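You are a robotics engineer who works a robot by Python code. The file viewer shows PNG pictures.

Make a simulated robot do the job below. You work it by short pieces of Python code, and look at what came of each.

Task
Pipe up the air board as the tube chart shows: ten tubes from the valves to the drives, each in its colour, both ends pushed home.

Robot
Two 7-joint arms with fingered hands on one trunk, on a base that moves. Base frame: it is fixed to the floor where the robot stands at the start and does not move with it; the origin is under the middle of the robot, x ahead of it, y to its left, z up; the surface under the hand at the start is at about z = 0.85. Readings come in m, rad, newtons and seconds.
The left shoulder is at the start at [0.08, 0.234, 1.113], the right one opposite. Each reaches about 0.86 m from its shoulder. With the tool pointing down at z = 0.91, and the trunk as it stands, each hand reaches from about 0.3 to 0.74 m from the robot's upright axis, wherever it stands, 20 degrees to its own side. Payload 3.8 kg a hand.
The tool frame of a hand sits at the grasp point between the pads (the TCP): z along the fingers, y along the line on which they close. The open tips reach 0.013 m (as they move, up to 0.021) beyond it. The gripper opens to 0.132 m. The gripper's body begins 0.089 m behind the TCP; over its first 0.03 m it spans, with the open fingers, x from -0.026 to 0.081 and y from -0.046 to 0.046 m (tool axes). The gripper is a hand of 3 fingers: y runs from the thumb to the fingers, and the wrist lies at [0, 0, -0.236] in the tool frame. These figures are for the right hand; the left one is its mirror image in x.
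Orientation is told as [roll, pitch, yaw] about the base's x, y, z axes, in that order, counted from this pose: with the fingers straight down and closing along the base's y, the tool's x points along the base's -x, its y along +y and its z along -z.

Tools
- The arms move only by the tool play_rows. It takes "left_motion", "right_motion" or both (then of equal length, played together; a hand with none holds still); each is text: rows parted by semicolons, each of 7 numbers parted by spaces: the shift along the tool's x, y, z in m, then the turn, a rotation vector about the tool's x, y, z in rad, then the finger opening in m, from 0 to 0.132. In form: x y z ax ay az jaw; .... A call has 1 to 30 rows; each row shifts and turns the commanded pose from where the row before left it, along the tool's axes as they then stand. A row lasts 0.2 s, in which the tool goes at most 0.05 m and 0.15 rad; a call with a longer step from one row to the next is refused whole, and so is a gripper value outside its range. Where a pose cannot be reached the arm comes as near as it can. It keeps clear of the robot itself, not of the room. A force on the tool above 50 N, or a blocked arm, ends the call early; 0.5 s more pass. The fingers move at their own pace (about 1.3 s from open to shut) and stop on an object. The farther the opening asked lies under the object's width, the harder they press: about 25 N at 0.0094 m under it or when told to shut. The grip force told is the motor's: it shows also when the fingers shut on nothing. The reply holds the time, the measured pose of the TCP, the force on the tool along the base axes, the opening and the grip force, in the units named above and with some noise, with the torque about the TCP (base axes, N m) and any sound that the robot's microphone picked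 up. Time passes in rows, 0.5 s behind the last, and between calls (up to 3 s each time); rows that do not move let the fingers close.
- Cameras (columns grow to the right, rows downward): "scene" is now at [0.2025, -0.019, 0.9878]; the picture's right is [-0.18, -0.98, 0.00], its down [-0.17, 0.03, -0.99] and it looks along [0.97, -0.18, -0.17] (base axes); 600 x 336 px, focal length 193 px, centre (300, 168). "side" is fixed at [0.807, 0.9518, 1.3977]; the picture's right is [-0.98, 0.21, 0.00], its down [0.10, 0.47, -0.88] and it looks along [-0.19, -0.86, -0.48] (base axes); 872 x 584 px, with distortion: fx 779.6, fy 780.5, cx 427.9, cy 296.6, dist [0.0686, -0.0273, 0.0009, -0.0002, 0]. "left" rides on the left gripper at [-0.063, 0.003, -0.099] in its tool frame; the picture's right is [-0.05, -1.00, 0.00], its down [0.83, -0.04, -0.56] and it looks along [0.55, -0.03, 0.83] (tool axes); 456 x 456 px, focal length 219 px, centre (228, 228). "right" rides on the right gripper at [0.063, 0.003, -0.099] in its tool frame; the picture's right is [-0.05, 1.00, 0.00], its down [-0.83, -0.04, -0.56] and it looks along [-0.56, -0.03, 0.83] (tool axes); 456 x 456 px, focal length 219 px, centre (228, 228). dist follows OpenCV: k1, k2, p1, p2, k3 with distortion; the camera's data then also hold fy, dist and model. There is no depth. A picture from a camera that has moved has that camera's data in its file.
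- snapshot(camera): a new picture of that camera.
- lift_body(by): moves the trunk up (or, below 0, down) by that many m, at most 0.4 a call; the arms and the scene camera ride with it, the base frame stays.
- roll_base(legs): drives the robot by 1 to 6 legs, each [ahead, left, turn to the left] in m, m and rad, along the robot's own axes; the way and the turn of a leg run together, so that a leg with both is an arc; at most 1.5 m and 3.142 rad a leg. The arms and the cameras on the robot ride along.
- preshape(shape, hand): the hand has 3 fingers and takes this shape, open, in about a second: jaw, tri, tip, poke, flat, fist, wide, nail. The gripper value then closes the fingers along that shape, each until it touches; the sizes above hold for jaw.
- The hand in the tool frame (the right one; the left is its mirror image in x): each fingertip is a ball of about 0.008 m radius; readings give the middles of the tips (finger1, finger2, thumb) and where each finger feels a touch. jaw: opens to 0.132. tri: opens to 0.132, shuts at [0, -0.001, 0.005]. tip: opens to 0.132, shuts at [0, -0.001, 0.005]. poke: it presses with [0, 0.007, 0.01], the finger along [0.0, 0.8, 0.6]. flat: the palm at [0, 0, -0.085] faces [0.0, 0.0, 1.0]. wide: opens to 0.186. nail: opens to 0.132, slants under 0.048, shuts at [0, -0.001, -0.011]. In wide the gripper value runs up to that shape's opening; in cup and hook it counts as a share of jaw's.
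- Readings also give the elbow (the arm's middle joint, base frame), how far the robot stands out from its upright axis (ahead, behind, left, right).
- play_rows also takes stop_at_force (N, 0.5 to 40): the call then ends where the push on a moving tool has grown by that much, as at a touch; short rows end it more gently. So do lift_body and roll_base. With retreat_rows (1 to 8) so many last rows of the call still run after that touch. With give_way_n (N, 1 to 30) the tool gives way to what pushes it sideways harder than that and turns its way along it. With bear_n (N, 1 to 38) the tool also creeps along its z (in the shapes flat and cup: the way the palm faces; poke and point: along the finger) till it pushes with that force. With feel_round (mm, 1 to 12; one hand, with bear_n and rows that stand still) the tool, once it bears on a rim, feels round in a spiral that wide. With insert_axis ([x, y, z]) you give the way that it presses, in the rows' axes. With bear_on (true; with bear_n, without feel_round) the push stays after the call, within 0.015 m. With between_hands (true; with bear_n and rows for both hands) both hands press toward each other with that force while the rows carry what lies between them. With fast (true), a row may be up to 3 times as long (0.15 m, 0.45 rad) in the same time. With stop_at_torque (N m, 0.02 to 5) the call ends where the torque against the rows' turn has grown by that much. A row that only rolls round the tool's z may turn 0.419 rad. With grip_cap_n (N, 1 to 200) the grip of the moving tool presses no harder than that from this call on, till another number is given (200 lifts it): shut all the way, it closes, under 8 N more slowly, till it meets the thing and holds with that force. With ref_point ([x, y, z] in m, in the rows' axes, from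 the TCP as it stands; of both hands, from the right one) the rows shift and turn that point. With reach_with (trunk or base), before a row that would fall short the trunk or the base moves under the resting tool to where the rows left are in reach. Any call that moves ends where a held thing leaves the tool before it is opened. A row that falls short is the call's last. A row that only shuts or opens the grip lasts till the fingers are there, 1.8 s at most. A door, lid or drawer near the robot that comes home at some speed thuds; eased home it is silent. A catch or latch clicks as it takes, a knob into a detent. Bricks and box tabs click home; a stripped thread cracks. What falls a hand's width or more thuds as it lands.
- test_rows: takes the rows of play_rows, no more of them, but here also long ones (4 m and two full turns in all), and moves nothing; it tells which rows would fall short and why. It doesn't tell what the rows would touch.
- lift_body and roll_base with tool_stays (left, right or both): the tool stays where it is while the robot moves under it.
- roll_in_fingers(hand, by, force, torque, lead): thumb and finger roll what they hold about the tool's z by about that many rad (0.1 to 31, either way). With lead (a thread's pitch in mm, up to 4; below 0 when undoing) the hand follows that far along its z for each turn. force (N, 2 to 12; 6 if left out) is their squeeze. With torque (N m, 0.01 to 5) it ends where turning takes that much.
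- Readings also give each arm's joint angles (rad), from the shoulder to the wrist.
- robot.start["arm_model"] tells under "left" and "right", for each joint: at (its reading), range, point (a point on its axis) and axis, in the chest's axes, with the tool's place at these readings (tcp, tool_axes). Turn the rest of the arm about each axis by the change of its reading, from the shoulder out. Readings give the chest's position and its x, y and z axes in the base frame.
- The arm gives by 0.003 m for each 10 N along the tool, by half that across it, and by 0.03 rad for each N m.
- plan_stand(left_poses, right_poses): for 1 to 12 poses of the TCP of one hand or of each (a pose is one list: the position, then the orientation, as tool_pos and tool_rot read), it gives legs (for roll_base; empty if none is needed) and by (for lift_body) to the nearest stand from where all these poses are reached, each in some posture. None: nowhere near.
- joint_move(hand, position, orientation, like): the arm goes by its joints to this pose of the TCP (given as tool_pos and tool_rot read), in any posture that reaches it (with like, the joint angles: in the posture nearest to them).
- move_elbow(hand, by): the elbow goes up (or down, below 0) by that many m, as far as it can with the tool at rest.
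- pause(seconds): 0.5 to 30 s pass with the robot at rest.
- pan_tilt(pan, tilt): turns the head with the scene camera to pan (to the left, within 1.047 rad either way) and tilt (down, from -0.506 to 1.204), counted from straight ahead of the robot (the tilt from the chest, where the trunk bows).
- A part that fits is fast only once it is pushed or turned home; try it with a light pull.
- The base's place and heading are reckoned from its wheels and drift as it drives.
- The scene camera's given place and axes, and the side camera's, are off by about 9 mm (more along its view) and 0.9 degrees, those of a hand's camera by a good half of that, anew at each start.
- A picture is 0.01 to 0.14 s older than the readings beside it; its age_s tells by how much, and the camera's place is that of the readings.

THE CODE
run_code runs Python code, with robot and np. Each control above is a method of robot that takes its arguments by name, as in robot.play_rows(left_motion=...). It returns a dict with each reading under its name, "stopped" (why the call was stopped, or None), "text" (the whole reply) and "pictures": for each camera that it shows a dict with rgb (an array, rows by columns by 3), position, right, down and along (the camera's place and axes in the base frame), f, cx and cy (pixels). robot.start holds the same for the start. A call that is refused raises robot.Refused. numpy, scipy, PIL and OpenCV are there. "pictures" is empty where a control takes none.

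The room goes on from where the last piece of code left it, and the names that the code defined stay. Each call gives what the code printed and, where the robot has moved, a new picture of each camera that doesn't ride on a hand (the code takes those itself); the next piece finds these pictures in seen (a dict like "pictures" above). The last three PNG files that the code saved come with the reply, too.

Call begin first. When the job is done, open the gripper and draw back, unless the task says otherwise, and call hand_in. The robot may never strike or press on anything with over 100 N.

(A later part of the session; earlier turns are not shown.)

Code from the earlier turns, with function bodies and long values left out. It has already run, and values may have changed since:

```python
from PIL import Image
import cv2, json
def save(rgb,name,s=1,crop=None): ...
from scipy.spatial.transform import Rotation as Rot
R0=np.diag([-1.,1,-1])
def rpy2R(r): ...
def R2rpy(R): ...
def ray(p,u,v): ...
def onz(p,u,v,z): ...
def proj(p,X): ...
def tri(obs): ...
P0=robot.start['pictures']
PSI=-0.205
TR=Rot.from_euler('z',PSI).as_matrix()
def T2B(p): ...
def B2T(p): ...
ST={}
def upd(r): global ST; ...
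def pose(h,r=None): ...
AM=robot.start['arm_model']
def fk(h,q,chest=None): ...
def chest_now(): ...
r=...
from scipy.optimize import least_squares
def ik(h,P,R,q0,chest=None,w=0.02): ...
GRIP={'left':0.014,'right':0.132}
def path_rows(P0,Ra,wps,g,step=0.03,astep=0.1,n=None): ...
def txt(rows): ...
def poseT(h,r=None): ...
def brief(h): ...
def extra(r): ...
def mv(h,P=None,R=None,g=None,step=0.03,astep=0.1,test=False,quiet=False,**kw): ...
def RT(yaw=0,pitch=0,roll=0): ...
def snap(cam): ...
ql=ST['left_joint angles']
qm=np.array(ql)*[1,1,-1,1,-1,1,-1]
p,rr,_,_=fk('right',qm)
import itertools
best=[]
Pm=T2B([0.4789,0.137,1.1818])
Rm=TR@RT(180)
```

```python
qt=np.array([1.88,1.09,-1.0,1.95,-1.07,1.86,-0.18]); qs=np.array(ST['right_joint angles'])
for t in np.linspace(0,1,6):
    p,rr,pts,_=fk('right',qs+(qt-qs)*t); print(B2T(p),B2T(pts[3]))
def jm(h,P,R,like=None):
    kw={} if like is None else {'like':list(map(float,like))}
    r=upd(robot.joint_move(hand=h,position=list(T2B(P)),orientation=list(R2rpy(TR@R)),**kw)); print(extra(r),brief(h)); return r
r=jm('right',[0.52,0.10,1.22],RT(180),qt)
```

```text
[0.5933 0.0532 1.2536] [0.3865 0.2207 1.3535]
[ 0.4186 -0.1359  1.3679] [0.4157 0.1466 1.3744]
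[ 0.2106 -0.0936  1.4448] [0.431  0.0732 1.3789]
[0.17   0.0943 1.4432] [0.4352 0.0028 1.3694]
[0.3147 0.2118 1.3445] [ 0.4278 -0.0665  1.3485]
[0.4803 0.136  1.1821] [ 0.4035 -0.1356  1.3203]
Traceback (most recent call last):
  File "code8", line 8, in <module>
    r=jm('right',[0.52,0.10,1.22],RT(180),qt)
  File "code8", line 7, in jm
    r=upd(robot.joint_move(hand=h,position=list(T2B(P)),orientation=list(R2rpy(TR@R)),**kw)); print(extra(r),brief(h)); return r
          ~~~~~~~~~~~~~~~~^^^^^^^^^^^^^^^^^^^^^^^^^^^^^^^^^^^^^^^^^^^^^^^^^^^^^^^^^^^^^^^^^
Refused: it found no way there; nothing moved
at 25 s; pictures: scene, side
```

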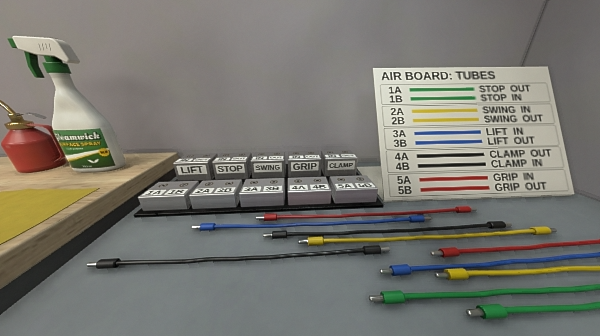

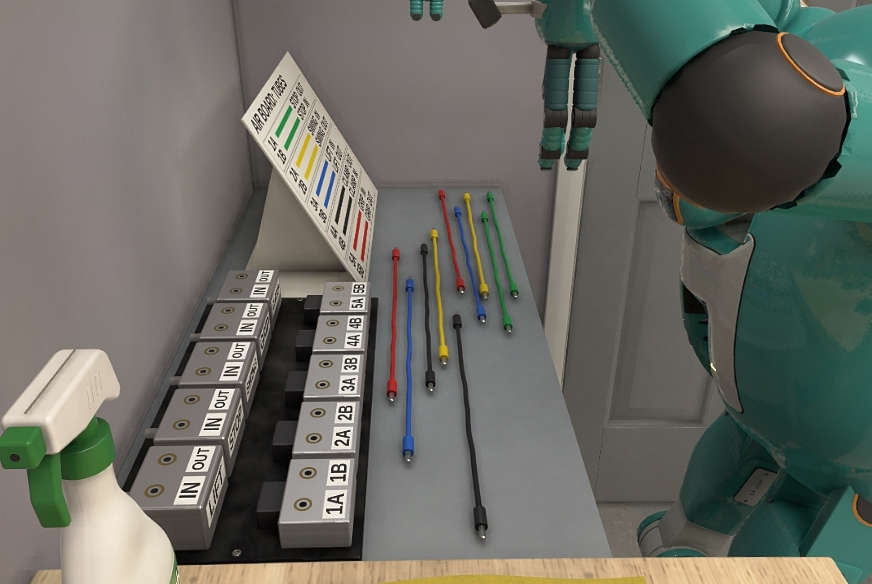

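```python
def testpath(h,wps):
    P0,Ra=poseT(h); rows=path_rows(P0,Ra,[(np.array(p,float),R) for p,R in wps],GRIP[h],0.2,0.5)
    return robot.test_rows(**{h+'_motion':txt(rows)})['text']
for s in(1,-1):
    print(s,testpath('right',[([0.52,0.05,1.12],RT(0)),([0.52,0.05,1.12],RT(s*90)),([0.52,0.05,1.12],RT(s*180))]))
    q=np.array(ST['right_joint angles'])
    for y in range(0,181,30):
        q,e1,e2=ik('right',T2B([0.52,0.05,1.12]),TR@RT(s*y),q); print(y,q.round(2),round(e1,3),round(e2,3),B2T(fk('right',q)[2][3]).round(2))
```

```text
1 every row is in reach
right fingertips at the last pose, as now bent (base frame): [[0.514, -0.132, 1.116], [0.491, -0.127, 1.116], [0.533, 0.016, 1.117]]
0 [ 2.54 -0.39  2.19  1.97  1.16  1.6   0.58] 0.0 0.0 [0.33 0.28 1.34]
30 [ 2.59 -0.36  2.26  1.96  1.12  1.55  0.08] 0.0 0.0 [0.33 0.28 1.35]
60 [ 2.65 -0.32  2.34  1.96  1.08  1.49 -0.41] 0.0 0.0 [0.32 0.27 1.37]
90 [ 2.7  -0.27  2.43  1.96  1.04  1.42 -0.9 ] 0.0 0.0 [0.32 0.27 1.39]
120 [ 2.76 -0.2   2.52  1.96  0.98  1.35 -1.37] 0.0 0.0 [0.31 0.25 1.41]
150 [ 2.78 -0.17  2.56  1.95  0.95  1.32 -1.87] 0.0 0.0 [0.3  0.25 1.41]
180 [ 2.78 -0.17  2.56  1.95  0.95  1.32 -2.4 ] 0.0 0.0 [0.3  0.25 1.41]
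-1 right hand would fall short: row 8, 9 (row 8: joint 2, 7 at its end (1 is at the shoulder); short by 0.002 m and 0.297 rad; another posture of the arm reaches the last pose; with reach_with the robot looks for a place from which the rows are in reach)
right fingertips at the last pose, as now bent (base frame): [[0.514, -0.132, 1.116], [0.491, -0.127, 1.116], [0.533, 0.016, 1.117]]
0 [ 2.54 -0.39  2.19  1.97  1.16  1.6   0.58] 0.0 0.0 [0.33 0.28 1.34]
30 [ 2.54 -0.39  2.19  1.97  1.16  1.6   1.1 ] 0.0 0.0 [0.33 0.28 1.34]
60 [ 2.54 -0.39  2.19  1.97  1.16  1.6   1.63] 0.0 0.0 [0.33 0.28 1.34]
90 [ 2.54 -0.39  2.19  1.97  1.16  1.6   2.15] 0.0 0.0 [0.33 0.28 1.34]
120 [ 2.54 -0.39  2.19  1.97  1.16  1.6   2.67] 0.0 0.0 [0.33 0.28 1.34]
150 [ 2.37 -0.39  1.96  1.99  1.25  1.77  2.99] 0.014 0.103 [0.36 0.27 1.3 ]
180 [ 2.09 -0.39  1.58  2.19  1.35  2.    2.99] 0.054 0.35 [0.4  0.25 1.25]
at 25 s; pictures: scene, side
```

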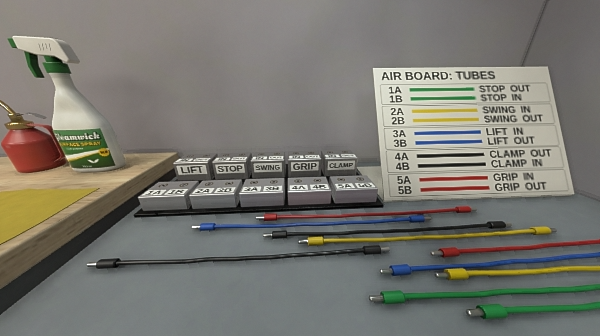

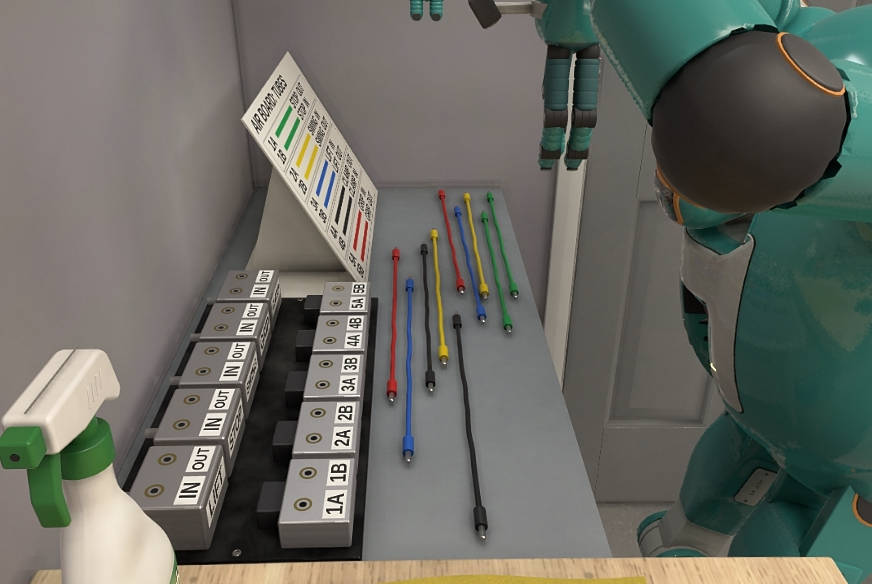

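```python
def ik_fix3(h,P,R,q0,q3):
    rg=np.array(AM[h]['range']); q0=np.clip(np.array(q0,float),rg[:,0]+0.02,rg[:,1]-0.02)
    def f(q):
        p,r,_,_=fk(h,q); return np.r_[(p-P)*10,Rot.from_matrix(r.T@R).as_rotvec()*2,0.01*(q-q0),3*(q[2]-q3)]
    s=least_squares(f,q0,bounds=(rg[:,0]+0.01,rg[:,1]-0.01)); return s.x,np.linalg.norm(s.fun[:3])/10,np.linalg.norm(s.fun[3:6])/2
PA=np.array([0.68,0.0,1.24]);RA=RT(0,-65)
q=np.array(ST['right_joint angles'])
for pit in np.linspace(0,-65,6):
    q,e1,e2=ik('right',T2B(poseT('right')[0]+(PA-poseT('right')[0])*pit/-65),TR@RT(0,pit),q)
print(q,e1,e2)
chain=[]
for q3 in np.linspace(q[2],-1.0,9):
    q,e1,e2=ik_fix3('right',T2B(PA),TR@RA,q,q3); chain.append(q); print(q.round(2),round(e1,3),round(e2,3),B2T(fk('right',q)[2][3]).round(2))
```

```text
[ 2.4287 -0.3914  2.0177  2.1827  2.2728  1.3249  0.1618] 1.4954033522315404e-05 0.00012357124929130085
[ 2.43 -0.39  2.02  2.18  2.27  1.32  0.16] 0.0 0.0 [0.35 0.28 1.32]
[ 2.12 -0.39  1.64  2.15  2.34  1.6   0.33] 0.008 0.049 [0.4  0.26 1.25]
[ 1.8  -0.39  1.26  2.17  2.47  1.76  0.54] 0.004 0.026 [0.42 0.24 1.18]
[ 1.5  -0.29  0.89  2.18  2.64  1.89  0.81] 0.0 0.0 [0.43 0.19 1.11]
[ 1.26 -0.05  0.52  2.17  2.85  2.    1.19] 0.004 0.05 [0.44 0.11 1.06]
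[1.13 0.12 0.19 2.18 2.85 2.   1.52] 0.02 0.207 [0.44 0.05 1.03]
[ 1.05  0.34 -0.15  2.2   2.85  1.97  1.89] 0.037 0.371 [ 0.43 -0.01  1.03]
[ 1.01  0.67 -0.52  2.26  2.85  1.87  2.39] 0.051 0.539 [ 0.41 -0.11  1.05]
[ 1.06  1.23 -0.95  2.35  2.85  1.48  2.99] 0.051 0.632 [ 0.34 -0.22  1.15]
at 25 s; pictures: none, as the robot has not moved
```

```python
W=[np.array(ST['right_joint angles']),np.array([2.0,-0.05,1.5,1.4,1.2,0.9,0.6]),np.array([1.4,0.25,0.5,1.5,0.3,0.3,0.3]),np.array([1.3,0.6,-0.4,1.6,-0.8,0.4,0]),np.array([1.6,0.95,-0.8,1.8,-1.1,1.2,-0.1]),np.array([1.88,1.09,-1.0,1.85,-1.07,1.8,-0.18])]
for a,b in zip(W[:-1],W[1:]):
    for t in (0.33,0.66,1):
        p,rr,pts,_=fk('right',a+(b-a)*t); print(B2T(p).round(2),B2T(pts[5]).round(2),B2T(pts[3]).round(2))
    print()
```

```text
[ 0.65 -0.06  1.24] [0.61 0.02 1.46] [0.41 0.2  1.33]
[ 0.68 -0.17  1.26] [ 0.62 -0.02  1.44] [0.44 0.18 1.3 ]
[ 0.69 -0.25  1.32] [ 0.62 -0.05  1.41] [0.45 0.16 1.27]

[ 0.6  -0.31  1.45] [ 0.6  -0.07  1.42] [0.47 0.12 1.23]
[ 0.57 -0.24  1.57] [ 0.6  -0.07  1.41] [0.48 0.07 1.18]
[ 0.63 -0.1   1.61] [ 0.61 -0.03  1.38] [0.48 0.03 1.12]

[0.61 0.06 1.63] [0.6  0.02 1.39] [ 0.47 -0.    1.12]
[0.62 0.2  1.57] [0.6  0.07 1.37] [ 0.47 -0.03  1.12]
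[0.65 0.31 1.43] [0.61 0.11 1.31] [ 0.46 -0.06  1.12]

[0.59 0.36 1.37] [0.59 0.12 1.34] [ 0.46 -0.08  1.16]
[0.55 0.35 1.29] [0.57 0.12 1.36] [ 0.45 -0.1   1.2 ]
[0.55 0.3  1.21] [0.55 0.12 1.37] [ 0.44 -0.12  1.24]

[0.53 0.26 1.2 ] [0.53 0.12 1.39] [ 0.43 -0.13  1.27]
[0.52 0.21 1.19] [0.52 0.12 1.41] [ 0.42 -0.13  1.3 ]
[0.5  0.15 1.2 ] [0.5  0.12 1.43] [ 0.4  -0.14  1.32]
at 25 s; pictures: none, as the robot has not moved
```

```python
mv('left',[0.55,0.55,1.15],RT(0,-10))
W=[np.array(ST['right_joint angles']),np.array([2.2,-0.15,1.7,1.5,1.2,1.3,0.7]),np.array([1.9,-0.15,1.5,1.55,1.2,0.6,0.6]),np.array([1.55,0.0,1.0,1.55,0.8,0.15,0.4]),np.array([1.2,0.3,0.3,1.5,0.1,0.1,0.2]),np.array([1.2,0.65,-0.4,1.5,-0.8,0.25,0])]
for a,b in zip(W[:-1],W[1:]):
    for t in (0.5,1):
        p,rr,pts,_=fk('right',a+(b-a)*t); print(B2T(p).round(2),B2T(pts[5]).round(2),B2T(pts[3]).round(2))
for q in W[1:]:
    p,rr,_,_=fk('right',q)
    if B2T(p)[1]<-0.22: print('too near wall');break
    jm('right',B2T(p),TR.T@rr,q)
```

```text
! ["left joints allow a turn about the tool's z of: [2.443, -3.665]"]
left T-pos [0.5488 0.5505 1.1529] z [ 0.174 -0.002 -0.985] x [-0.985 -0.002 -0.174] F [-0.   0.1 -0.8] w 0.0127 gf 0.0 q [1.667, 1.447, -0.984, 1.965, -1.302, 1.747, -0.609] elbow [0.334 0.776 1.293] stop None
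[ 0.64 -0.04  1.23] [0.6  0.02 1.46] [0.4  0.21 1.33]
[ 0.66 -0.14  1.24] [ 0.6  -0.01  1.43] [0.42 0.2  1.31]
[ 0.68 -0.22  1.27] [ 0.61 -0.03  1.39] [0.44 0.19 1.27]
[ 0.69 -0.26  1.32] [ 0.61 -0.04  1.35] [0.45 0.18 1.23]
[ 0.66 -0.28  1.42] [ 0.61 -0.06  1.35] [0.47 0.14 1.19]
[ 0.67 -0.23  1.5 ] [ 0.61 -0.06  1.35] [0.47 0.11 1.14]
[ 0.68 -0.14  1.55] [ 0.62 -0.05  1.35] [0.47 0.05 1.11]
[ 0.74 -0.02  1.52] [ 0.64 -0.01  1.3 ] [0.45 0.   1.07]
[0.73 0.13 1.5 ] [0.64 0.04 1.3 ] [ 0.45 -0.04  1.08]
[0.75 0.24 1.38] [0.65 0.07 1.26] [ 0.44 -0.08  1.1 ]
[] right T-pos [ 0.6605 -0.139   1.2398] z [ 0.262 -0.547 -0.795] x [-0.948  0.01  -0.319] F [0.1 0.1 0.3] w 0.1319 gf 0.0 q [2.176, -0.148, 1.662, 1.496, 1.225, 1.328, 0.689] elbow [0.424 0.199 1.304] stop None
too near wall
at 28 s; pictures: scene, side
```

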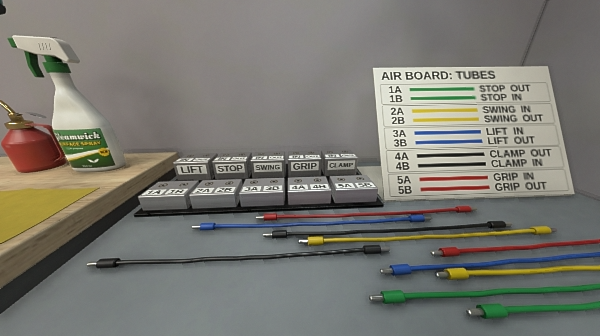

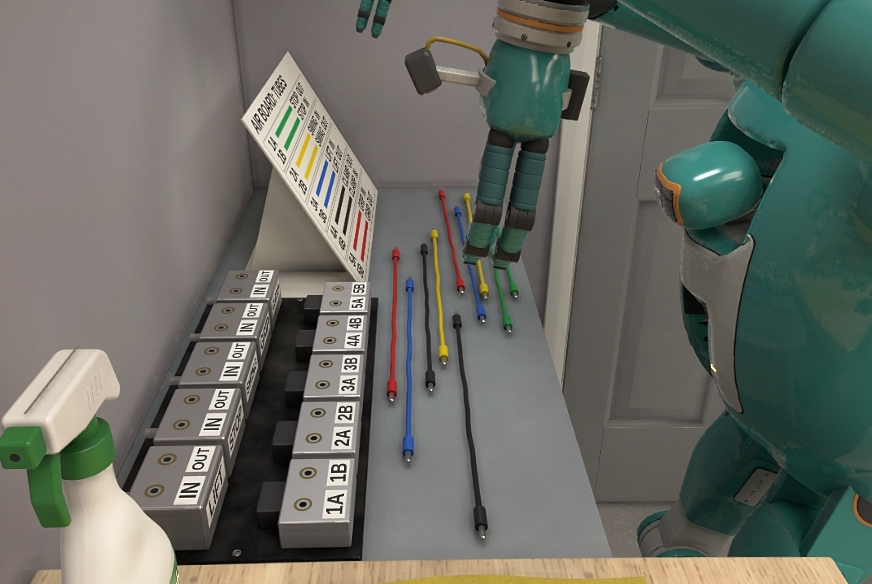

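```python
def extra(r):
    keys=set(robot.start.keys())
    return [l for l in r['text'].split('\n') if l.split(':')[0] not in keys and 'joints allow' not in l]
mv('right',g=0.03)
W=[np.array(ST['right_joint angles']),np.array([2.0,-0.3,1.3,1.35,1.2,0.6,0.6]),np.array([1.65,-0.15,0.7,1.4,0.8,0.2,0.4]),np.array([1.2,0.3,0.1,1.5,0.0,0.15,0.2]),np.array([1.2,0.7,-0.4,1.5,-0.8,0.3,0])]
ok=True
for a,b in zip(W[:-1],W[1:]):
    for t in (0.5,1):
        p,rr,pts,_=fk('right',a+(b-a)*t); print(B2T(p).round(2),B2T(pts[5]).round(2),B2T(pts[3]).round(2)); ok&=B2T(p)[1]>-0.23 and B2T(p)[0]<0.8
if ok:
  for q in W[1:]:
    p,rr,_,_=fk('right',q)
    jm('right',B2T(p),TR.T@rr,q)
```

```text
! ['left_mean force: [-0.04, 0.1, -0.05]', 'right_mean force: [-0.17, -0.1, -0.05]']
right T-pos [ 0.6609 -0.1388  1.2394] z [ 0.262 -0.547 -0.795] x [-0.948  0.01  -0.319] F [-0.4 -0.5 -0.1] w 0.0275 gf 0.1 q [2.175, -0.15, 1.66, 1.496, 1.225, 1.328, 0.689] elbow [0.424 0.201 1.303] stop None
[ 0.72 -0.15  1.34] [0.61 0.05 1.43] [0.43 0.21 1.27]
[ 0.77 -0.07  1.46] [0.63 0.11 1.43] [0.42 0.23 1.24]
[ 0.73 -0.07  1.55] [0.62 0.1  1.43] [0.44 0.2  1.21]
[0.72 0.01 1.6 ] [0.62 0.11 1.41] [0.46 0.17 1.17]
[0.71 0.03 1.59] [0.63 0.07 1.37] [0.47 0.09 1.12]
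[0.74 0.1  1.51] [0.64 0.05 1.3 ] [0.46 0.01 1.07]
[0.73 0.18 1.47] [0.64 0.06 1.29] [ 0.45 -0.05  1.08]
[0.75 0.23 1.37] [0.65 0.05 1.27] [ 0.44 -0.1   1.11]
[] right T-pos [ 0.7709 -0.0729  1.4585] z [ 0.612 -0.78   0.126] x [-0.746 -0.623 -0.234] F [ 0.9 -0.5  0. ] w 0.0298 gf 0.0 q [2.0, -0.302, 1.307, 1.347, 1.189, 0.593, 0.609] elbow [0.42  0.23  1.245] stop None
[] right T-pos [0.7161 0.009  1.6018] z [ 0.402 -0.426  0.811] x [-0.913 -0.118  0.39 ] F [ 0.6  0.3 -0.3] w 0.0298 gf 0.1 q [2.033, 0.988, -1.417, 1.414, 2.615, 1.499, 0.639] elbow [ 0.414 -0.096  1.346] stop None
[] right T-pos [0.7352 0.097  1.5096] z [0.407 0.188 0.894] x [-0.165  0.978 -0.131] F [-0.5 -0.2  0.1] w 0.0298 gf 0.1 q [2.147, 1.059, -1.974, 1.527, 2.239, 1.379, -0.543] elbow [ 0.395 -0.114  1.358] stop None
[] right T-pos [0.7529 0.2275 1.3728] z [0.448 0.766 0.461] x [ 0.634  0.091 -0.768] F [ 0.2 -0.9 -0.2] w 0.0298 gf 0.1 q [1.358, 0.92, -0.787, 1.503, 0.513, 0.264, -1.068] elbow [ 0.429 -0.137  1.17 ] stop None
at 42 s; pictures: scene, side
```

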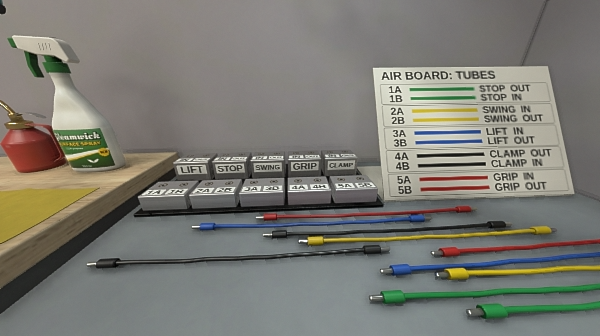

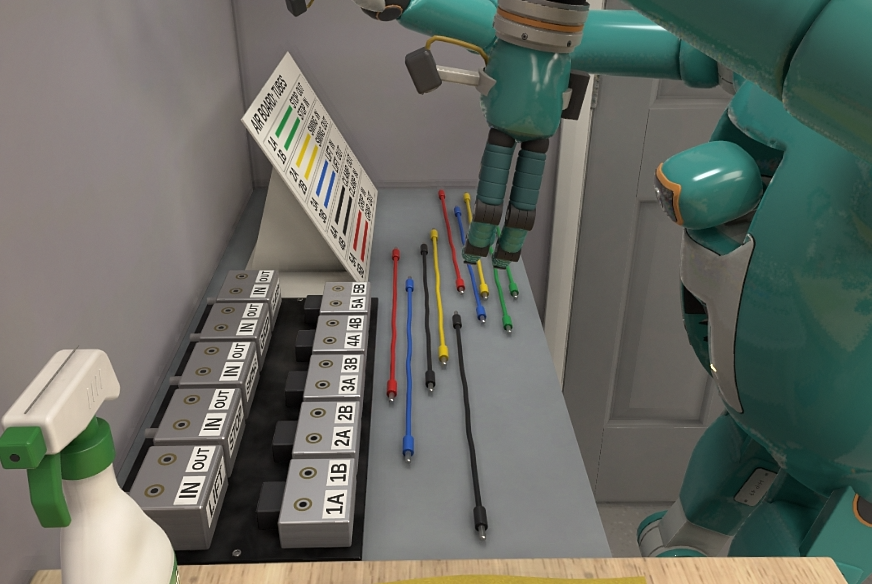

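```python
def HR(h,az=0,tilt=0): return RT(az,-tilt) if h=='left' else RT(az+180,tilt)
q,e1,e2=ik('right',T2B([0.66,0.12,1.22]),TR@HR('right',20,35),[1.7,1.0,-0.9,1.7,-1.0,1.3,-0.1]); print(q,e1,e2)
jm('right',[0.66,0.12,1.22],HR('right',20,35),q)
mv('right',[0.58,0.0,1.2],HR('right',20,25))
VL=[]
mv('left',[0.76,0.45,1.08],HR('left',0,35),g=0.13)
p=snap('left');VL.append(p);save(p['rgb'],'l.png',2)
```

```text
[ 1.8264  1.1964 -1.0472  1.8095 -1.5659  1.432  -0.8448] 7.898785352739582e-06 7.454548505188841e-05
[] right T-pos [0.6614 0.1206 1.22  ] z [ 0.537  0.195 -0.821] x [0.771 0.281 0.571] F [-0.3  0.   0.2] w 0.0298 gf 0.0 q [1.808, 1.187, -1.025, 1.805, -1.576, 1.447, -0.846] elbow [ 0.385 -0.163  1.307] stop None
right T-pos [0.5763 0.0006 1.2018] z [ 0.402  0.144 -0.904] x [0.85  0.309 0.427] F [ 0.1 -0.7 -0.2] w 0.0298 gf 0.1 q [1.681, 1.552, -0.935, 1.963, -1.326, 1.536, -1.04] elbow [ 0.291 -0.238  1.297] stop None
left T-pos [0.7594 0.4485 1.0792] z [ 0.571  0.007 -0.821] x [-0.821 -0.002 -0.571] F [-0.1  0.5 -0.3] w 0.1298 gf 0.0 q [1.6, 0.976, -1.161, 1.607, -1.972, 1.356, -0.548] elbow [0.439 0.682 1.236] stop None
at 49 s; pictures: scene, side, l.png
```

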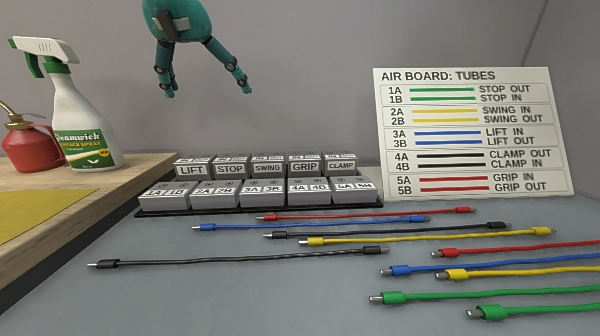

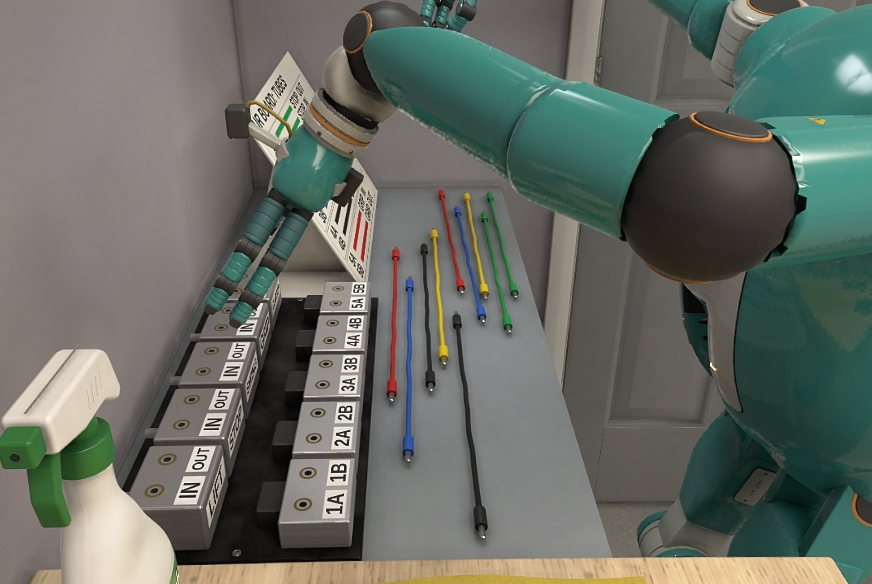

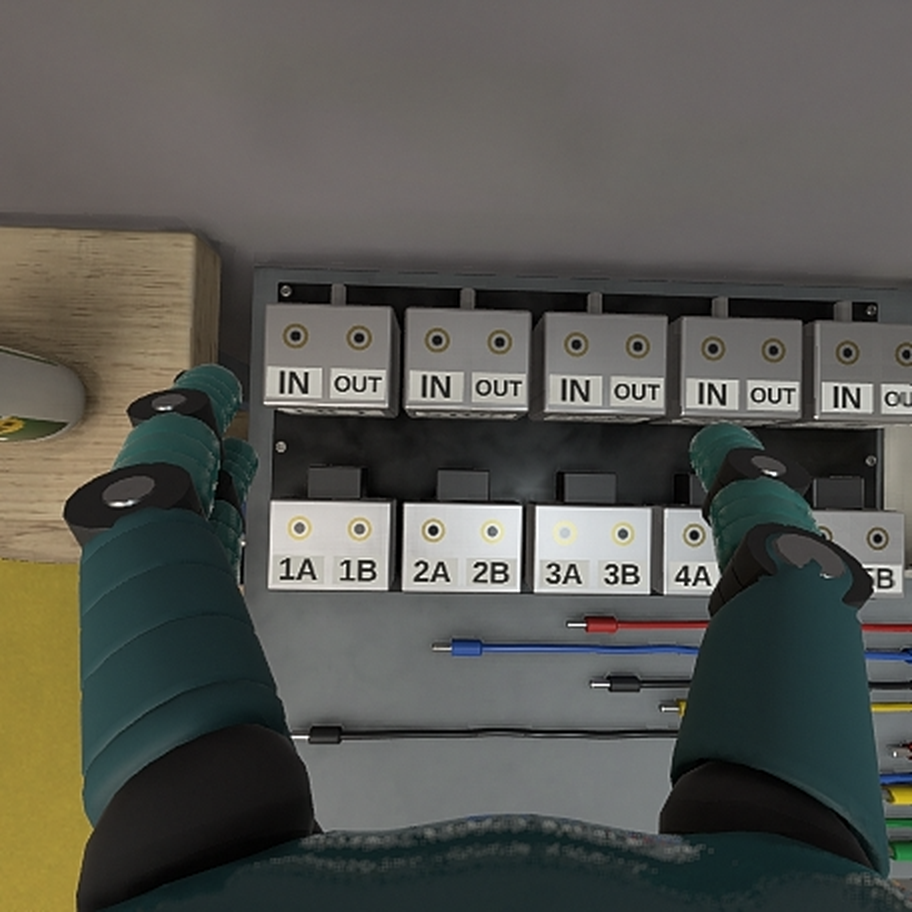

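```python
for P,az,t in [([0.78,0.36,1.02],0,45),([0.74,0.27,1.03],-35,40),([0.70,0.36,1.02],-70,15),([0.70,0.42,1.0],0,70),([0.74,0.48,1.04],25,25)]:
    r=mv('left',P,HR('left',az,t)); robot.pause(seconds=0.5); upd(robot.pause(seconds=0.5)); VL.append(snap('left'))
mv('left',[0.55,0.58,1.12],HR('left',0,20))
def mosaic(ps,name,cols=3,s=1):
    ims=[Image.fromarray(p['rgb'] if isinstance(p,dict) else p) for p in ps]; w=max(i.width for i in ims);h=max(i.height for i in ims)
    rows=(len(ims)+cols-1)//cols; M=Image.new('RGB',(w*min(cols,len(ims)),h*rows))
    for k,i in enumerate(ims): M.paste(i,((k%cols)*w,(k//cols)*h))
    if s!=1: M=M.resize((int(M.width*s),int(M.height*s)),Image.LANCZOS)
    M.save(name)
mosaic(VL,'l.png')
```

```text
left T-pos [0.7817 0.3616 1.0206] z [ 0.706  0.002 -0.708] x [-0.708 -0.002 -0.706] F [-1.1 -0.6  0.5] w 0.1298 gf 0.1 q [1.541, 0.756, -1.253, 1.592, -2.323, 1.267, -0.288] elbow [0.466 0.626 1.195] stop None
left T-pos [0.739  0.2686 1.0291] z [ 0.525 -0.372 -0.765] x [-0.624  0.443 -0.643] F [ 0.4  0.4 -0.3] w 0.1298 gf 0.0 q [1.566, 0.745, -1.215, 1.581, -1.965, 1.016, -0.915] elbow [0.468 0.618 1.202] stop None
left T-pos [0.7004 0.3607 1.0198] z [ 0.092 -0.241 -0.966] x [-0.328  0.909 -0.258] F [ 0.3 -0.4 -0.3] w 0.1298 gf 0.0 q [1.618, 0.792, -1.201, 1.323, -1.438, 1.403, -1.918] elbow [0.467 0.627 1.223] stop None
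  ! ['left hand out of reach, approached as far as the arm can: row 15 (row 15: joint 5 at its end (1 is at the shoulder); short by 0.004 m and 0.105 rad)']
left T-pos [0.698  0.4122 1.0058] z [ 0.884 -0.095 -0.458] x [-0.446  0.124 -0.887] F [-0.5 -0.3  0.4] w 0.1298 gf 0.0 q [1.63, 1.061, -1.702, 2.155, -2.862, 1.183, 0.206] elbow [0.426 0.701 1.235] stop None
left T-pos [0.7405 0.48   1.0393] z [ 0.386  0.171 -0.906] x [-0.819 -0.389 -0.422] F [-0.1 -0.3  1.3] w 0.1298 gf 0.1 q [1.822, 0.949, -1.557, 1.497, -1.721, 1.347, -0.155] elbow [0.441 0.656 1.283] stop None
left T-pos [0.548  0.5812 1.1196] z [ 0.344  0.003 -0.939] x [-0.939  0.004 -0.344] F [ 0.6  0.3 -0.3] w 0.1298 gf 0.0 q [1.916, 1.682, -1.414, 2.18, -1.41, 1.405, -0.644] elbow [0.263 0.799 1.316] stop None
at 67 s; pictures: scene, side, l.png
```

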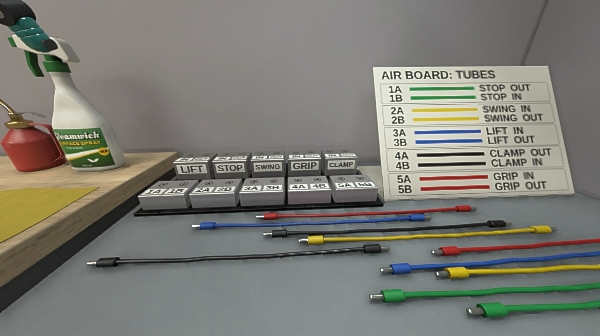

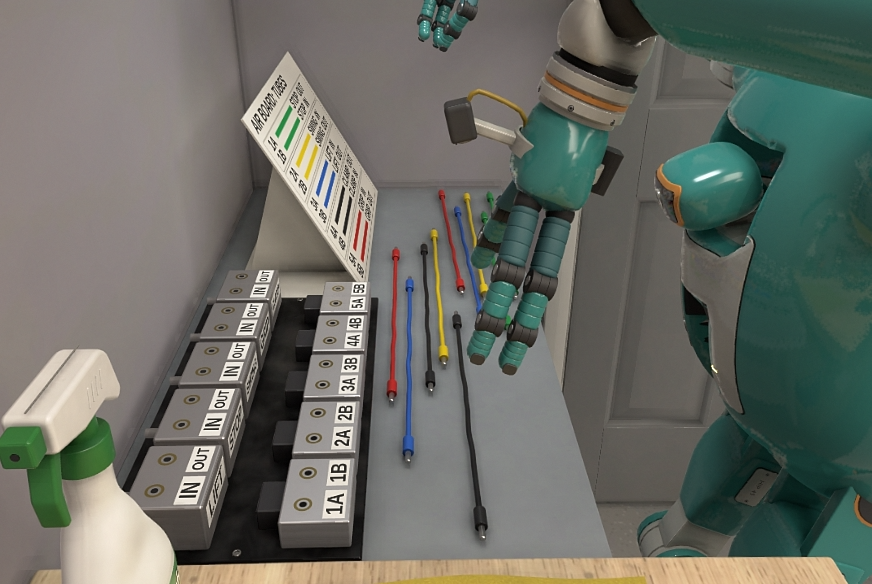

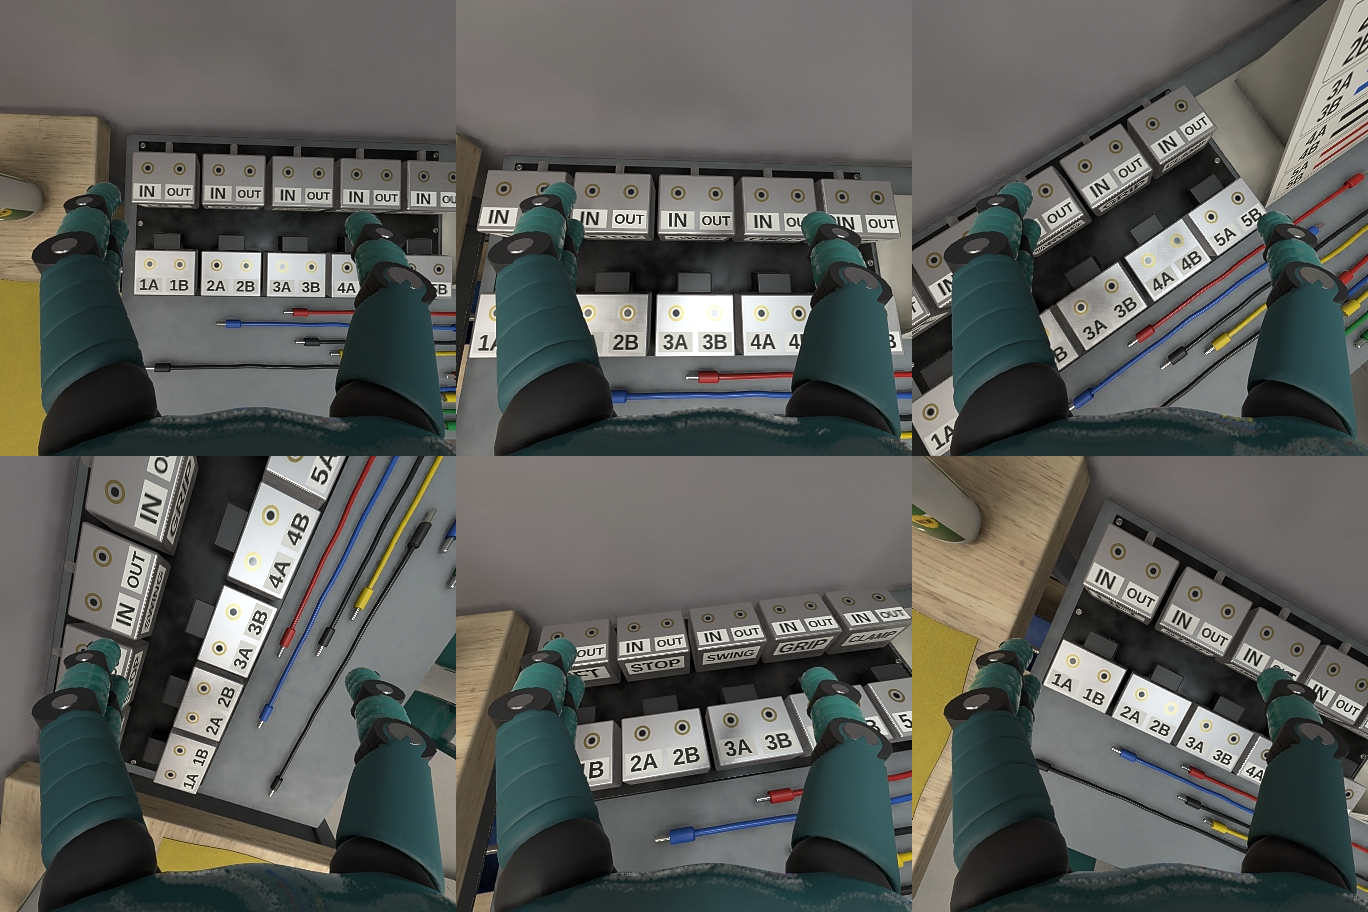

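```python
VR=[]
mv('right',[0.62,0.22,1.15],HR('right',10,30),g=0.13)
for P,az,t in [([0.76,0.27,1.08],0,35),([0.78,0.36,1.02],10,45),([0.74,0.43,1.03],35,40),([0.70,0.36,1.02],70,15),([0.70,0.30,1.0],0,70),([0.72,0.25,1.04],-15,25)]:
    r=mv('right',P,HR('right',az,t)); robot.pause(seconds=0.5); upd(robot.pause(seconds=0.5)); VR.append(snap('right'))
mosaic(VR,'r.png')
```

```text
right T-pos [0.621  0.2214 1.1503] z [ 0.495  0.086 -0.865] x [0.851 0.153 0.502] F [0. 0. 0.] w 0.1297 gf 0.0 q [1.857, 0.906, -1.141, 1.909, -1.709, 1.548, -0.332] elbow [ 0.438 -0.086  1.3  ] stop None
right T-pos [0.76   0.2685 1.0786] z [ 0.57  -0.003 -0.822] x [0.822 0.    0.57 ] F [-0.1 -0.1 -0.5] w 0.1297 gf 0.0 q [1.799, 0.562, -1.293, 1.34, -1.972, 1.379, -0.379] elbow [0.476 0.013 1.251] stop None
right T-pos [0.7811 0.3624 1.0234] z [ 0.7    0.123 -0.704] x [0.693 0.121 0.71 ] F [ 0.2  0.6 -0.7] w 0.1297 gf 0.1 q [1.737, 0.356, -1.384, 1.225, -2.229, 1.136, -0.332] elbow [0.481 0.065 1.212] stop None
right T-pos [0.7392 0.4281 1.0278] z [ 0.53   0.371 -0.762] x [0.625 0.436 0.647] F [-0.3 -0.7 -0.3] w 0.1297 gf 0.1 q [1.74, 0.34, -1.318, 1.208, -1.965, 0.984, -0.827] elbow [0.483 0.075 1.215] stop None
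right T-pos [0.7017 0.3606 1.0209] z [ 0.084  0.246 -0.966] x [0.328 0.908 0.26 ] F [-0.2 -0.2  0. ] w 0.1297 gf 0.1 q [1.775, 0.318, -1.232, 0.888, -1.461, 1.4, -1.871] elbow [0.481 0.081 1.222] stop None
right T-pos [0.699  0.2994 0.9996] z [ 0.94   0.003 -0.341] x [0.341 0.    0.94 ] F [-0.2  0.3 -0.6] w 0.1297 gf 0.0 q [1.653, 0.471, -1.646, 1.824, -2.869, 1.555, 0.384] elbow [0.486 0.022 1.189] stop None
right T-pos [0.7188 0.2507 1.0411] z [ 0.405 -0.109 -0.908] x [ 0.877 -0.235  0.42 ] F [ 0.9 -0.2  0.5] w 0.1297 gf 0.1 q [1.792, 0.545, -1.333, 1.344, -1.841, 1.513, -0.134] elbow [0.477 0.015 1.249] stop None
at 87 s; pictures: scene, side, r.png
```

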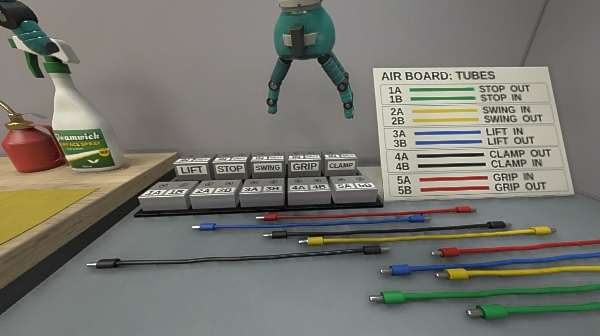

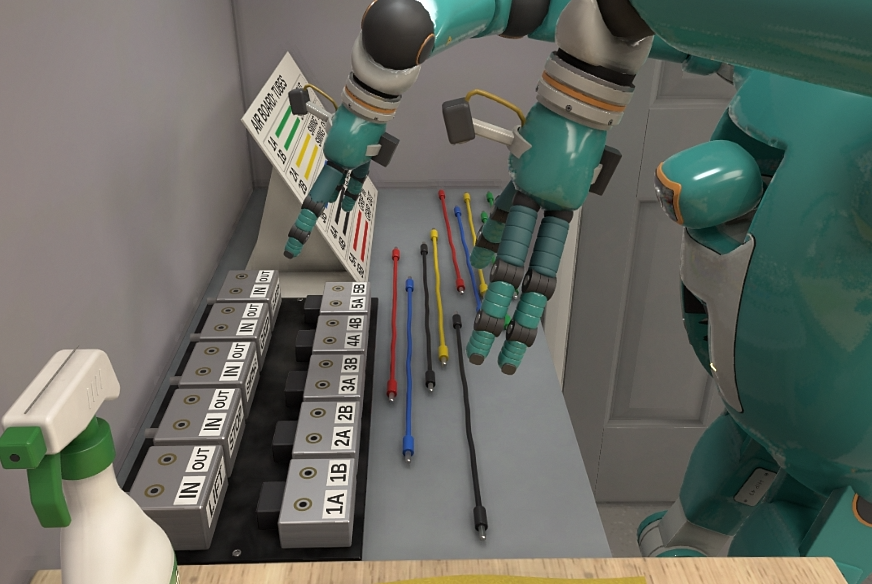

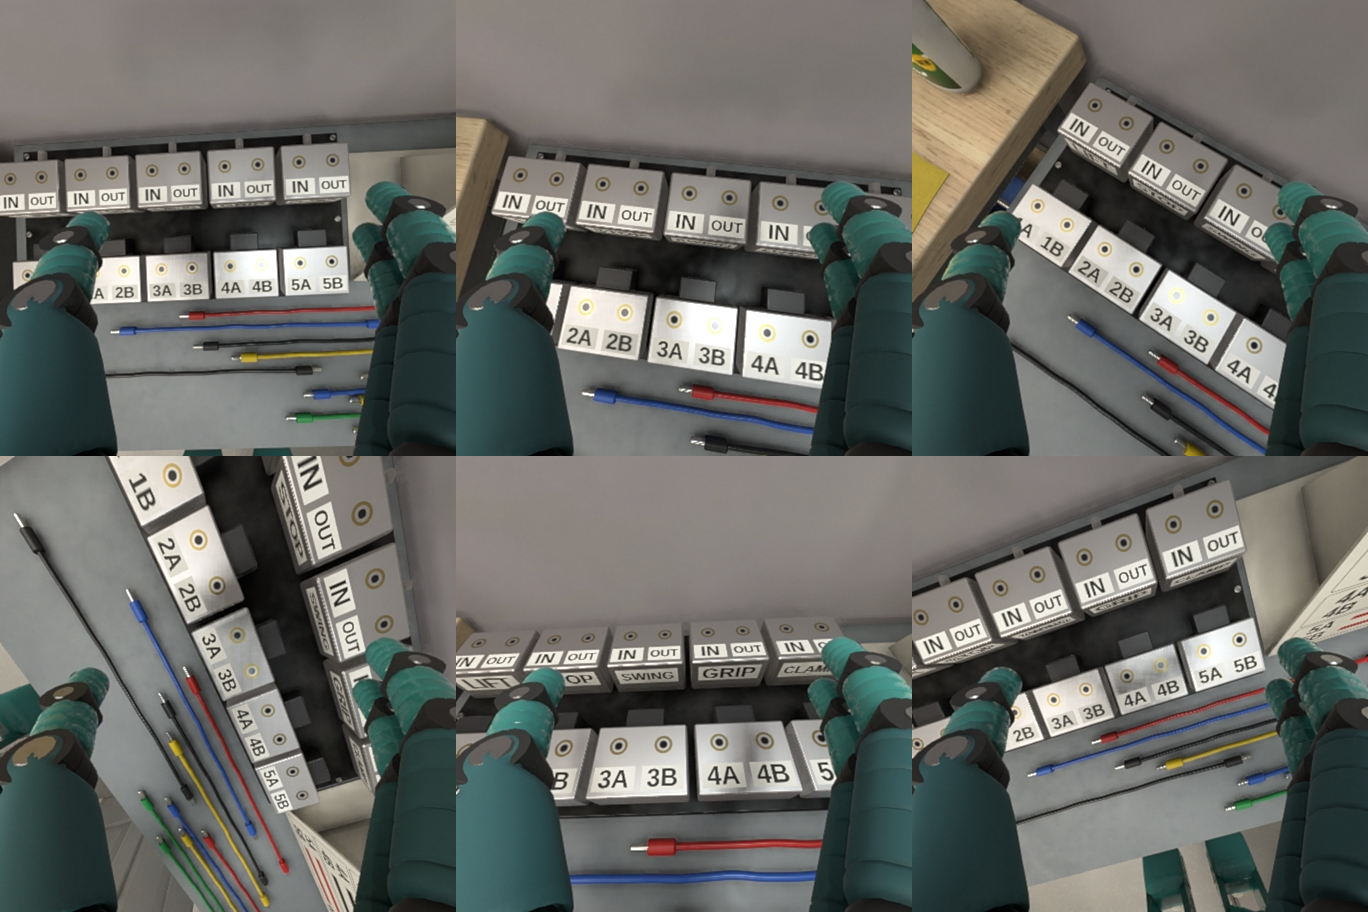

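```python
from scipy import ndimage as ndi
CAM0={}
for h,V in(('left',VL),('right',VR)):
    ts=[];rs=[]
    for p in V:
        P,R=p['tool']; ts.append(R.T@(p['position']-P)); rs.append(R.T@np.array([p['right'],p['down'],p['along']]).T)
    CAM0[h]=(np.mean(ts,0),Rot.from_matrix(rs).mean().as_matrix()); print(h,CAM0[h][0],np.std(ts,0),[round(float(np.linalg.norm(Rot.from_matrix(CAM0[h][1].T@r).as_rotvec())),4) for r in rs])
X1,_=tri([(VL[0],147.5,168),(VL[5],206,95),(VR[2],183,105)]);X2,_=tri([(VL[2],269,105),(VR[5],303,53),(VR[0],333,161)])
X3,_=tri([(VL[0],149.5,264),(VL[5],161,205),(VL[3],171,319)]);X4,_=tri([(VL[2],326,199),(VR[5],327,184),(VR[0],331,262)])
print(X1,X2,X3,X4)
fr=np.array([0,.04,.09,.13,.18,.22,.27,.31,.36,.40])/.40
SOC=np.array([X3+(X4-X3)*f for f in fr]+[X1+(X2-X1)*f for f in fr])
def find_sock(p,X,rad=4):
    "rectify the patch on the plane of the socket, find the dark hole's centre"
    n=41; s=0.0006; g=(np.arange(n)-n//2)*s
    G=np.stack(np.meshgrid(g,g,indexing='ij'),-1)
    pts=np.concatenate([G+X[:2],np.full((n,n,1),X[2])],-1).reshape(-1,3)
    uv=projN(p,pts)
    H,W=p['rgb'].shape[:2]
    if uv.min()<2 or uv[:,0].max()>W-2 or uv[:,1].max()>H-2: return None
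    im=np.stack([ndi.map_coordinates(p['rgb'][...,c].astype(float),[uv[:,1]-0.5,uv[:,0]-0.5],order=1).reshape(n,n) for c in range(3)],-1)
    yel=(im[...,0]+im[...,1])/2-im[...,2]
    if ((im[...,1]-im[...,0])>15).mean()>0.03: return None
    rr=np.hypot(G[...,0],G[...,1]); k=np.exp(-((rr-0.0068)/0.0012)**2); k-=k.mean()
    c=ndi.correlate(yel-yel.mean(),k,mode='nearest')/np.sqrt((k**2).sum())/np.sqrt(((yel-yel.mean())**2).sum()+1e-6)
    i,j=np.unravel_index(c.argmax(),c.shape)
    if c.max()<0.55 or min(i,j)<6 or max(i,j)>n-7: return None
    gr=im.mean(-1); cen=G[i,j]
    for it in range(4):
        d=np.hypot(*(G-cen).transpose(2,0,1)); bg=np.median(gr[(d>0.004)&(d<0.005)]); w=np.clip(bg-gr-0.15*(bg-gr[d<0.002].min()),0,None)*(d<0.004)
        if w.sum()<1 or bg-gr[d<0.002].min()<25: return None
        cen=(G*w[...,None]).sum((0,1))/w.sum()
    return projN(p,np.r_[X[:2]+cen,X[2]][None])[0]
def projN(p,X):
    d=np.atleast_2d(X)-p['position']; z=d@p['along']; x=d@p['right']/z; y=d@p['down']/z
    if 'dist' in p:
        k1,k2,p1,p2,k3=p['dist']; r2=x*x+y*y; g=1+k1*r2+k2*r2*r2
        x,y=x*g+2*p1*x*y+p2*(r2+2*x*x), y*g+p1*(r2+2*y*y)+2*p2*x*y
        return np.stack([p['cx']+p['f']*x,p['cy']+p['fy']*y],-1)
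    return np.stack([p['cx']+p['f']*x,p['cy']+p['f']*y],-1)
CAL={h:np.zeros(6) for h in('left','right')}
def calp(p,c=None):
    h=p['cam']; c=CAL[h] if c is None else c
    P,R=p['tool']; t,Rc=CAM0[h]; q=dict(p); M=R@Rc@Rot.from_rotvec(c[3:6]).as_matrix()
    q['position']=P+R@(t+c[:3]); q['right'],q['down'],q['along']=M.T; return q
for it in range(3):
    obs=[]
    for vi,p in enumerate(VL+VR):
        for k in range(20):
            uv=find_sock(calp(p),SOC[k])
            if uv is not None: obs.append((vi,k,uv))
    VV=VL+VR
    def res(x):
        c={'left':x[:6],'right':x[6:12]}; S=x[12:72].reshape(20,3); dv=x[72:].reshape(-1,6)
        ps=[]
        for p,d in zip(VV,dv):
            q=dict(p); q['tool']=(p['tool'][0]+d[:3],Rot.from_rotvec(d[3:]).as_matrix()@p['tool'][1]); ps.append(calp(q,c[p['cam']]))
        return np.r_[np.concatenate([(projN(ps[vi],S[k])[0]-uv)/0.25 for vi,k,uv in obs]),(dv/np.array([.0005]*3+[.0015]*3)).ravel(),(S-SOC).ravel()/0.02]
    s=least_squares(res,np.r_[CAL['left'],CAL['right'],SOC.ravel(),np.zeros(6*len(VV))],loss='soft_l1',x_scale=0.001)
    CAL={'left':s.x[:6],'right':s.x[6:12]}; SOC=s.x[12:72].reshape(20,3)
    print(len(obs),np.std(s.fun[:2*len(obs)])*0.25,CAL)
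print(SOC); print(s.x[72:].reshape(-1,6))
```

```text
left [-0.0627  0.0029 -0.1003] [0.0012 0.0011 0.0007] [0.0024, 0.0017, 0.0025, 0.0006, 0.0023, 0.0018]
right [ 0.0627  0.0035 -0.1002] [0.0011 0.0009 0.0007] [0.002, 0.0042, 0.0022, 0.0033, 0.0007, 0.0031]
[0.8262 0.5453 0.934 ] [0.8483 0.1272 0.8943] [0.7036 0.5495 0.8917] [0.7075 0.1274 0.8747]
86 0.07147171903075693 {'left': array([-0.0034,  0.0061, -0.0038,  0.0063,  0.0054,  0.0041]), 'right': array([-0.0026, -0.0018,  0.0099,  0.0048,  0.0019, -0.0126])}
156 0.07603032592566435 {'left': array([-0.0041,  0.0061, -0.0039,  0.0042,  0.005 ,  0.0043]), 'right': array([-0.002 , -0.0017,  0.0099,  0.0027,  0.0011, -0.0129])}
158 0.08557201846892767 {'left': array([-0.0041,  0.0061, -0.004 ,  0.0043,  0.005 ,  0.0043]), 'right': array([-0.002 , -0.0017,  0.0098,  0.0028,  0.0011, -0.0129])}
[[0.7072 0.5561 0.8896]
 [0.708  0.514  0.8897]
 [0.7091 0.4619 0.8898]
 [0.7099 0.4197 0.8898]
 [0.711  0.3676 0.8899]
 [0.7118 0.3256 0.89  ]
 [0.7129 0.2734 0.8903]
 [0.7136 0.2313 0.8901]
 [0.7147 0.1791 0.8899]
 [0.7155 0.1369 0.8897]
 [0.8375 0.5588 0.9098]
 [0.8383 0.5166 0.9099]
 [0.8393 0.4645 0.9099]
 [0.8402 0.4223 0.91  ]
 [0.8412 0.3702 0.91  ]
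 [0.842  0.3281 0.9101]
 [0.8431 0.276  0.9101]
 [0.8439 0.2339 0.9102]
 [0.845  0.1818 0.9103]
 [0.8458 0.1396 0.9101]]
[[ 0.0002 -0.0001 -0.0005  0.0006  0.0003 -0.0008]
 [-0.0006  0.      0.0003 -0.0008  0.0003  0.0009]
 [-0.0004  0.0002 -0.0001  0.001   0.0006 -0.0011]
 [-0.0009 -0.0003  0.0004 -0.0002  0.0002 -0.0003]
 [ 0.0005  0.0002  0.0001 -0.0008 -0.0007 -0.    ]
 [ 0.0001  0.001  -0.0002  0.001  -0.0004  0.0008]
 [ 0.0009  0.0004  0.0002  0.0004 -0.0006  0.0001]
 [ 0.0001 -0.0001 -0.0008 -0.     -0.0003 -0.0035]
 [ 0.0002 -0.0003  0.0002 -0.0004 -0.0002 -0.0004]
 [-0.0003 -0.0006  0.0005 -0.001   0.0002  0.0011]
 [-0.0002  0.0001 -0.0002  0.0006  0.0003  0.0007]
 [ 0.0003 -0.0001 -0.0001  0.     -0.0003  0.0006]]
at 87 s; pictures: none, as the robot has not moved
```

```python
from PIL import ImageDraw
def rect(p,u0,u1,v0,v1,z,s=0.00025,grid=0.01):
    us=np.arange(u1,u0,-s); vs=np.arange(v1,v0,-s)
    U,V=np.meshgrid(us,vs,indexing='ij'); X=np.stack([U,V,np.full_like(U,z)],-1).reshape(-1,3)
    uv=projN(p,X).reshape(len(us),len(vs),2).astype(np.float32)-0.5
    im=Image.fromarray(cv2.remap(p['rgb'],uv[...,0],uv[...,1],cv2.INTER_CUBIC)); d=ImageDraw.Draw(im)
    if grid:
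        for u in np.arange(np.ceil(u0/grid),u1/grid)*grid:
            y=(u1-u)/s; d.line([0,y,8,y],fill=(255,255,0)); d.text((10,y-5),'%.0f'%(u*1000),fill=(255,255,0))
        for v in np.arange(np.ceil(v0/grid),v1/grid)*grid:
            x=(v1-v)/s; d.line([x,0,x,8],fill=(255,255,0)); d.text((x-8,10),'%.0f'%(v*1000),fill=(255,255,0))
            for u in np.arange(np.ceil(u0/grid),u1/grid)*grid: y=(u1-u)/s; d.point([(x,y),(x+1,y),(x,y+1),(x+1,y+1)],fill=(255,0,255))
    return im
# side camera
S0=dict(P0['side']); S0['cam']='side'
for k in('position','right','down','along'): S0[k]=B2T(S0[k])
def adj(p,c):
    q=dict(p); M=np.array([p['right'],p['down'],p['along']]).T; U,_,Vt=np.linalg.svd(M); M=U@Vt@Rot.from_rotvec(c[3:]).as_matrix()
    q['position']=p['position']+c[:3]; q['right'],q['down'],q['along']=M.T; return q
man=[(0,303,504.5),(1,308,473),(9,338,288.5),(10,154.5,490.5),(11,167,459.5),(19,242,276.5)]
cs=least_squares(lambda c:np.r_[np.concatenate([projN(adj(S0,c),SOC[k])[0]-[u,v] for k,u,v in man]),c/0.02],np.zeros(6)).x
ob=[(k,find_sock(adj(S0,cs),SOC[k])) for k in range(20)]; ob=[o for o in ob if o[1] is not None]
s=least_squares(lambda c:np.r_[np.concatenate([projN(adj(S0,c),SOC[k])[0]-uv for k,uv in ob])/0.15,c/0.01],cs); cs=s.x; print(len(ob),cs,np.std(s.fun[:-6])*.15)
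SIDE=adj(S0,cs)
def side():
    p=dict(SIDE); p['rgb']=robot.snapshot(camera='side')['pictures']['side']['rgb']; return p
a=rect(calp(VL[1]),0.60,0.70,0.30,0.47,0.857,0.0002); b=rect(calp(VR[4]),0.60,0.70,0.30,0.47,0.857,0.0002)
mosaic([np.array(a),np.array(b)],'a.png',1)
rect(SIDE,0.40,0.72,-0.40,0.62,0.857,0.0007,0.05).save('b.png')
```

```text
20 [ 0.0014  0.0001  0.0031  0.0021 -0.0022 -0.0055] 0.09011489085258474
at 87 s; pictures: a.png, b.png
```

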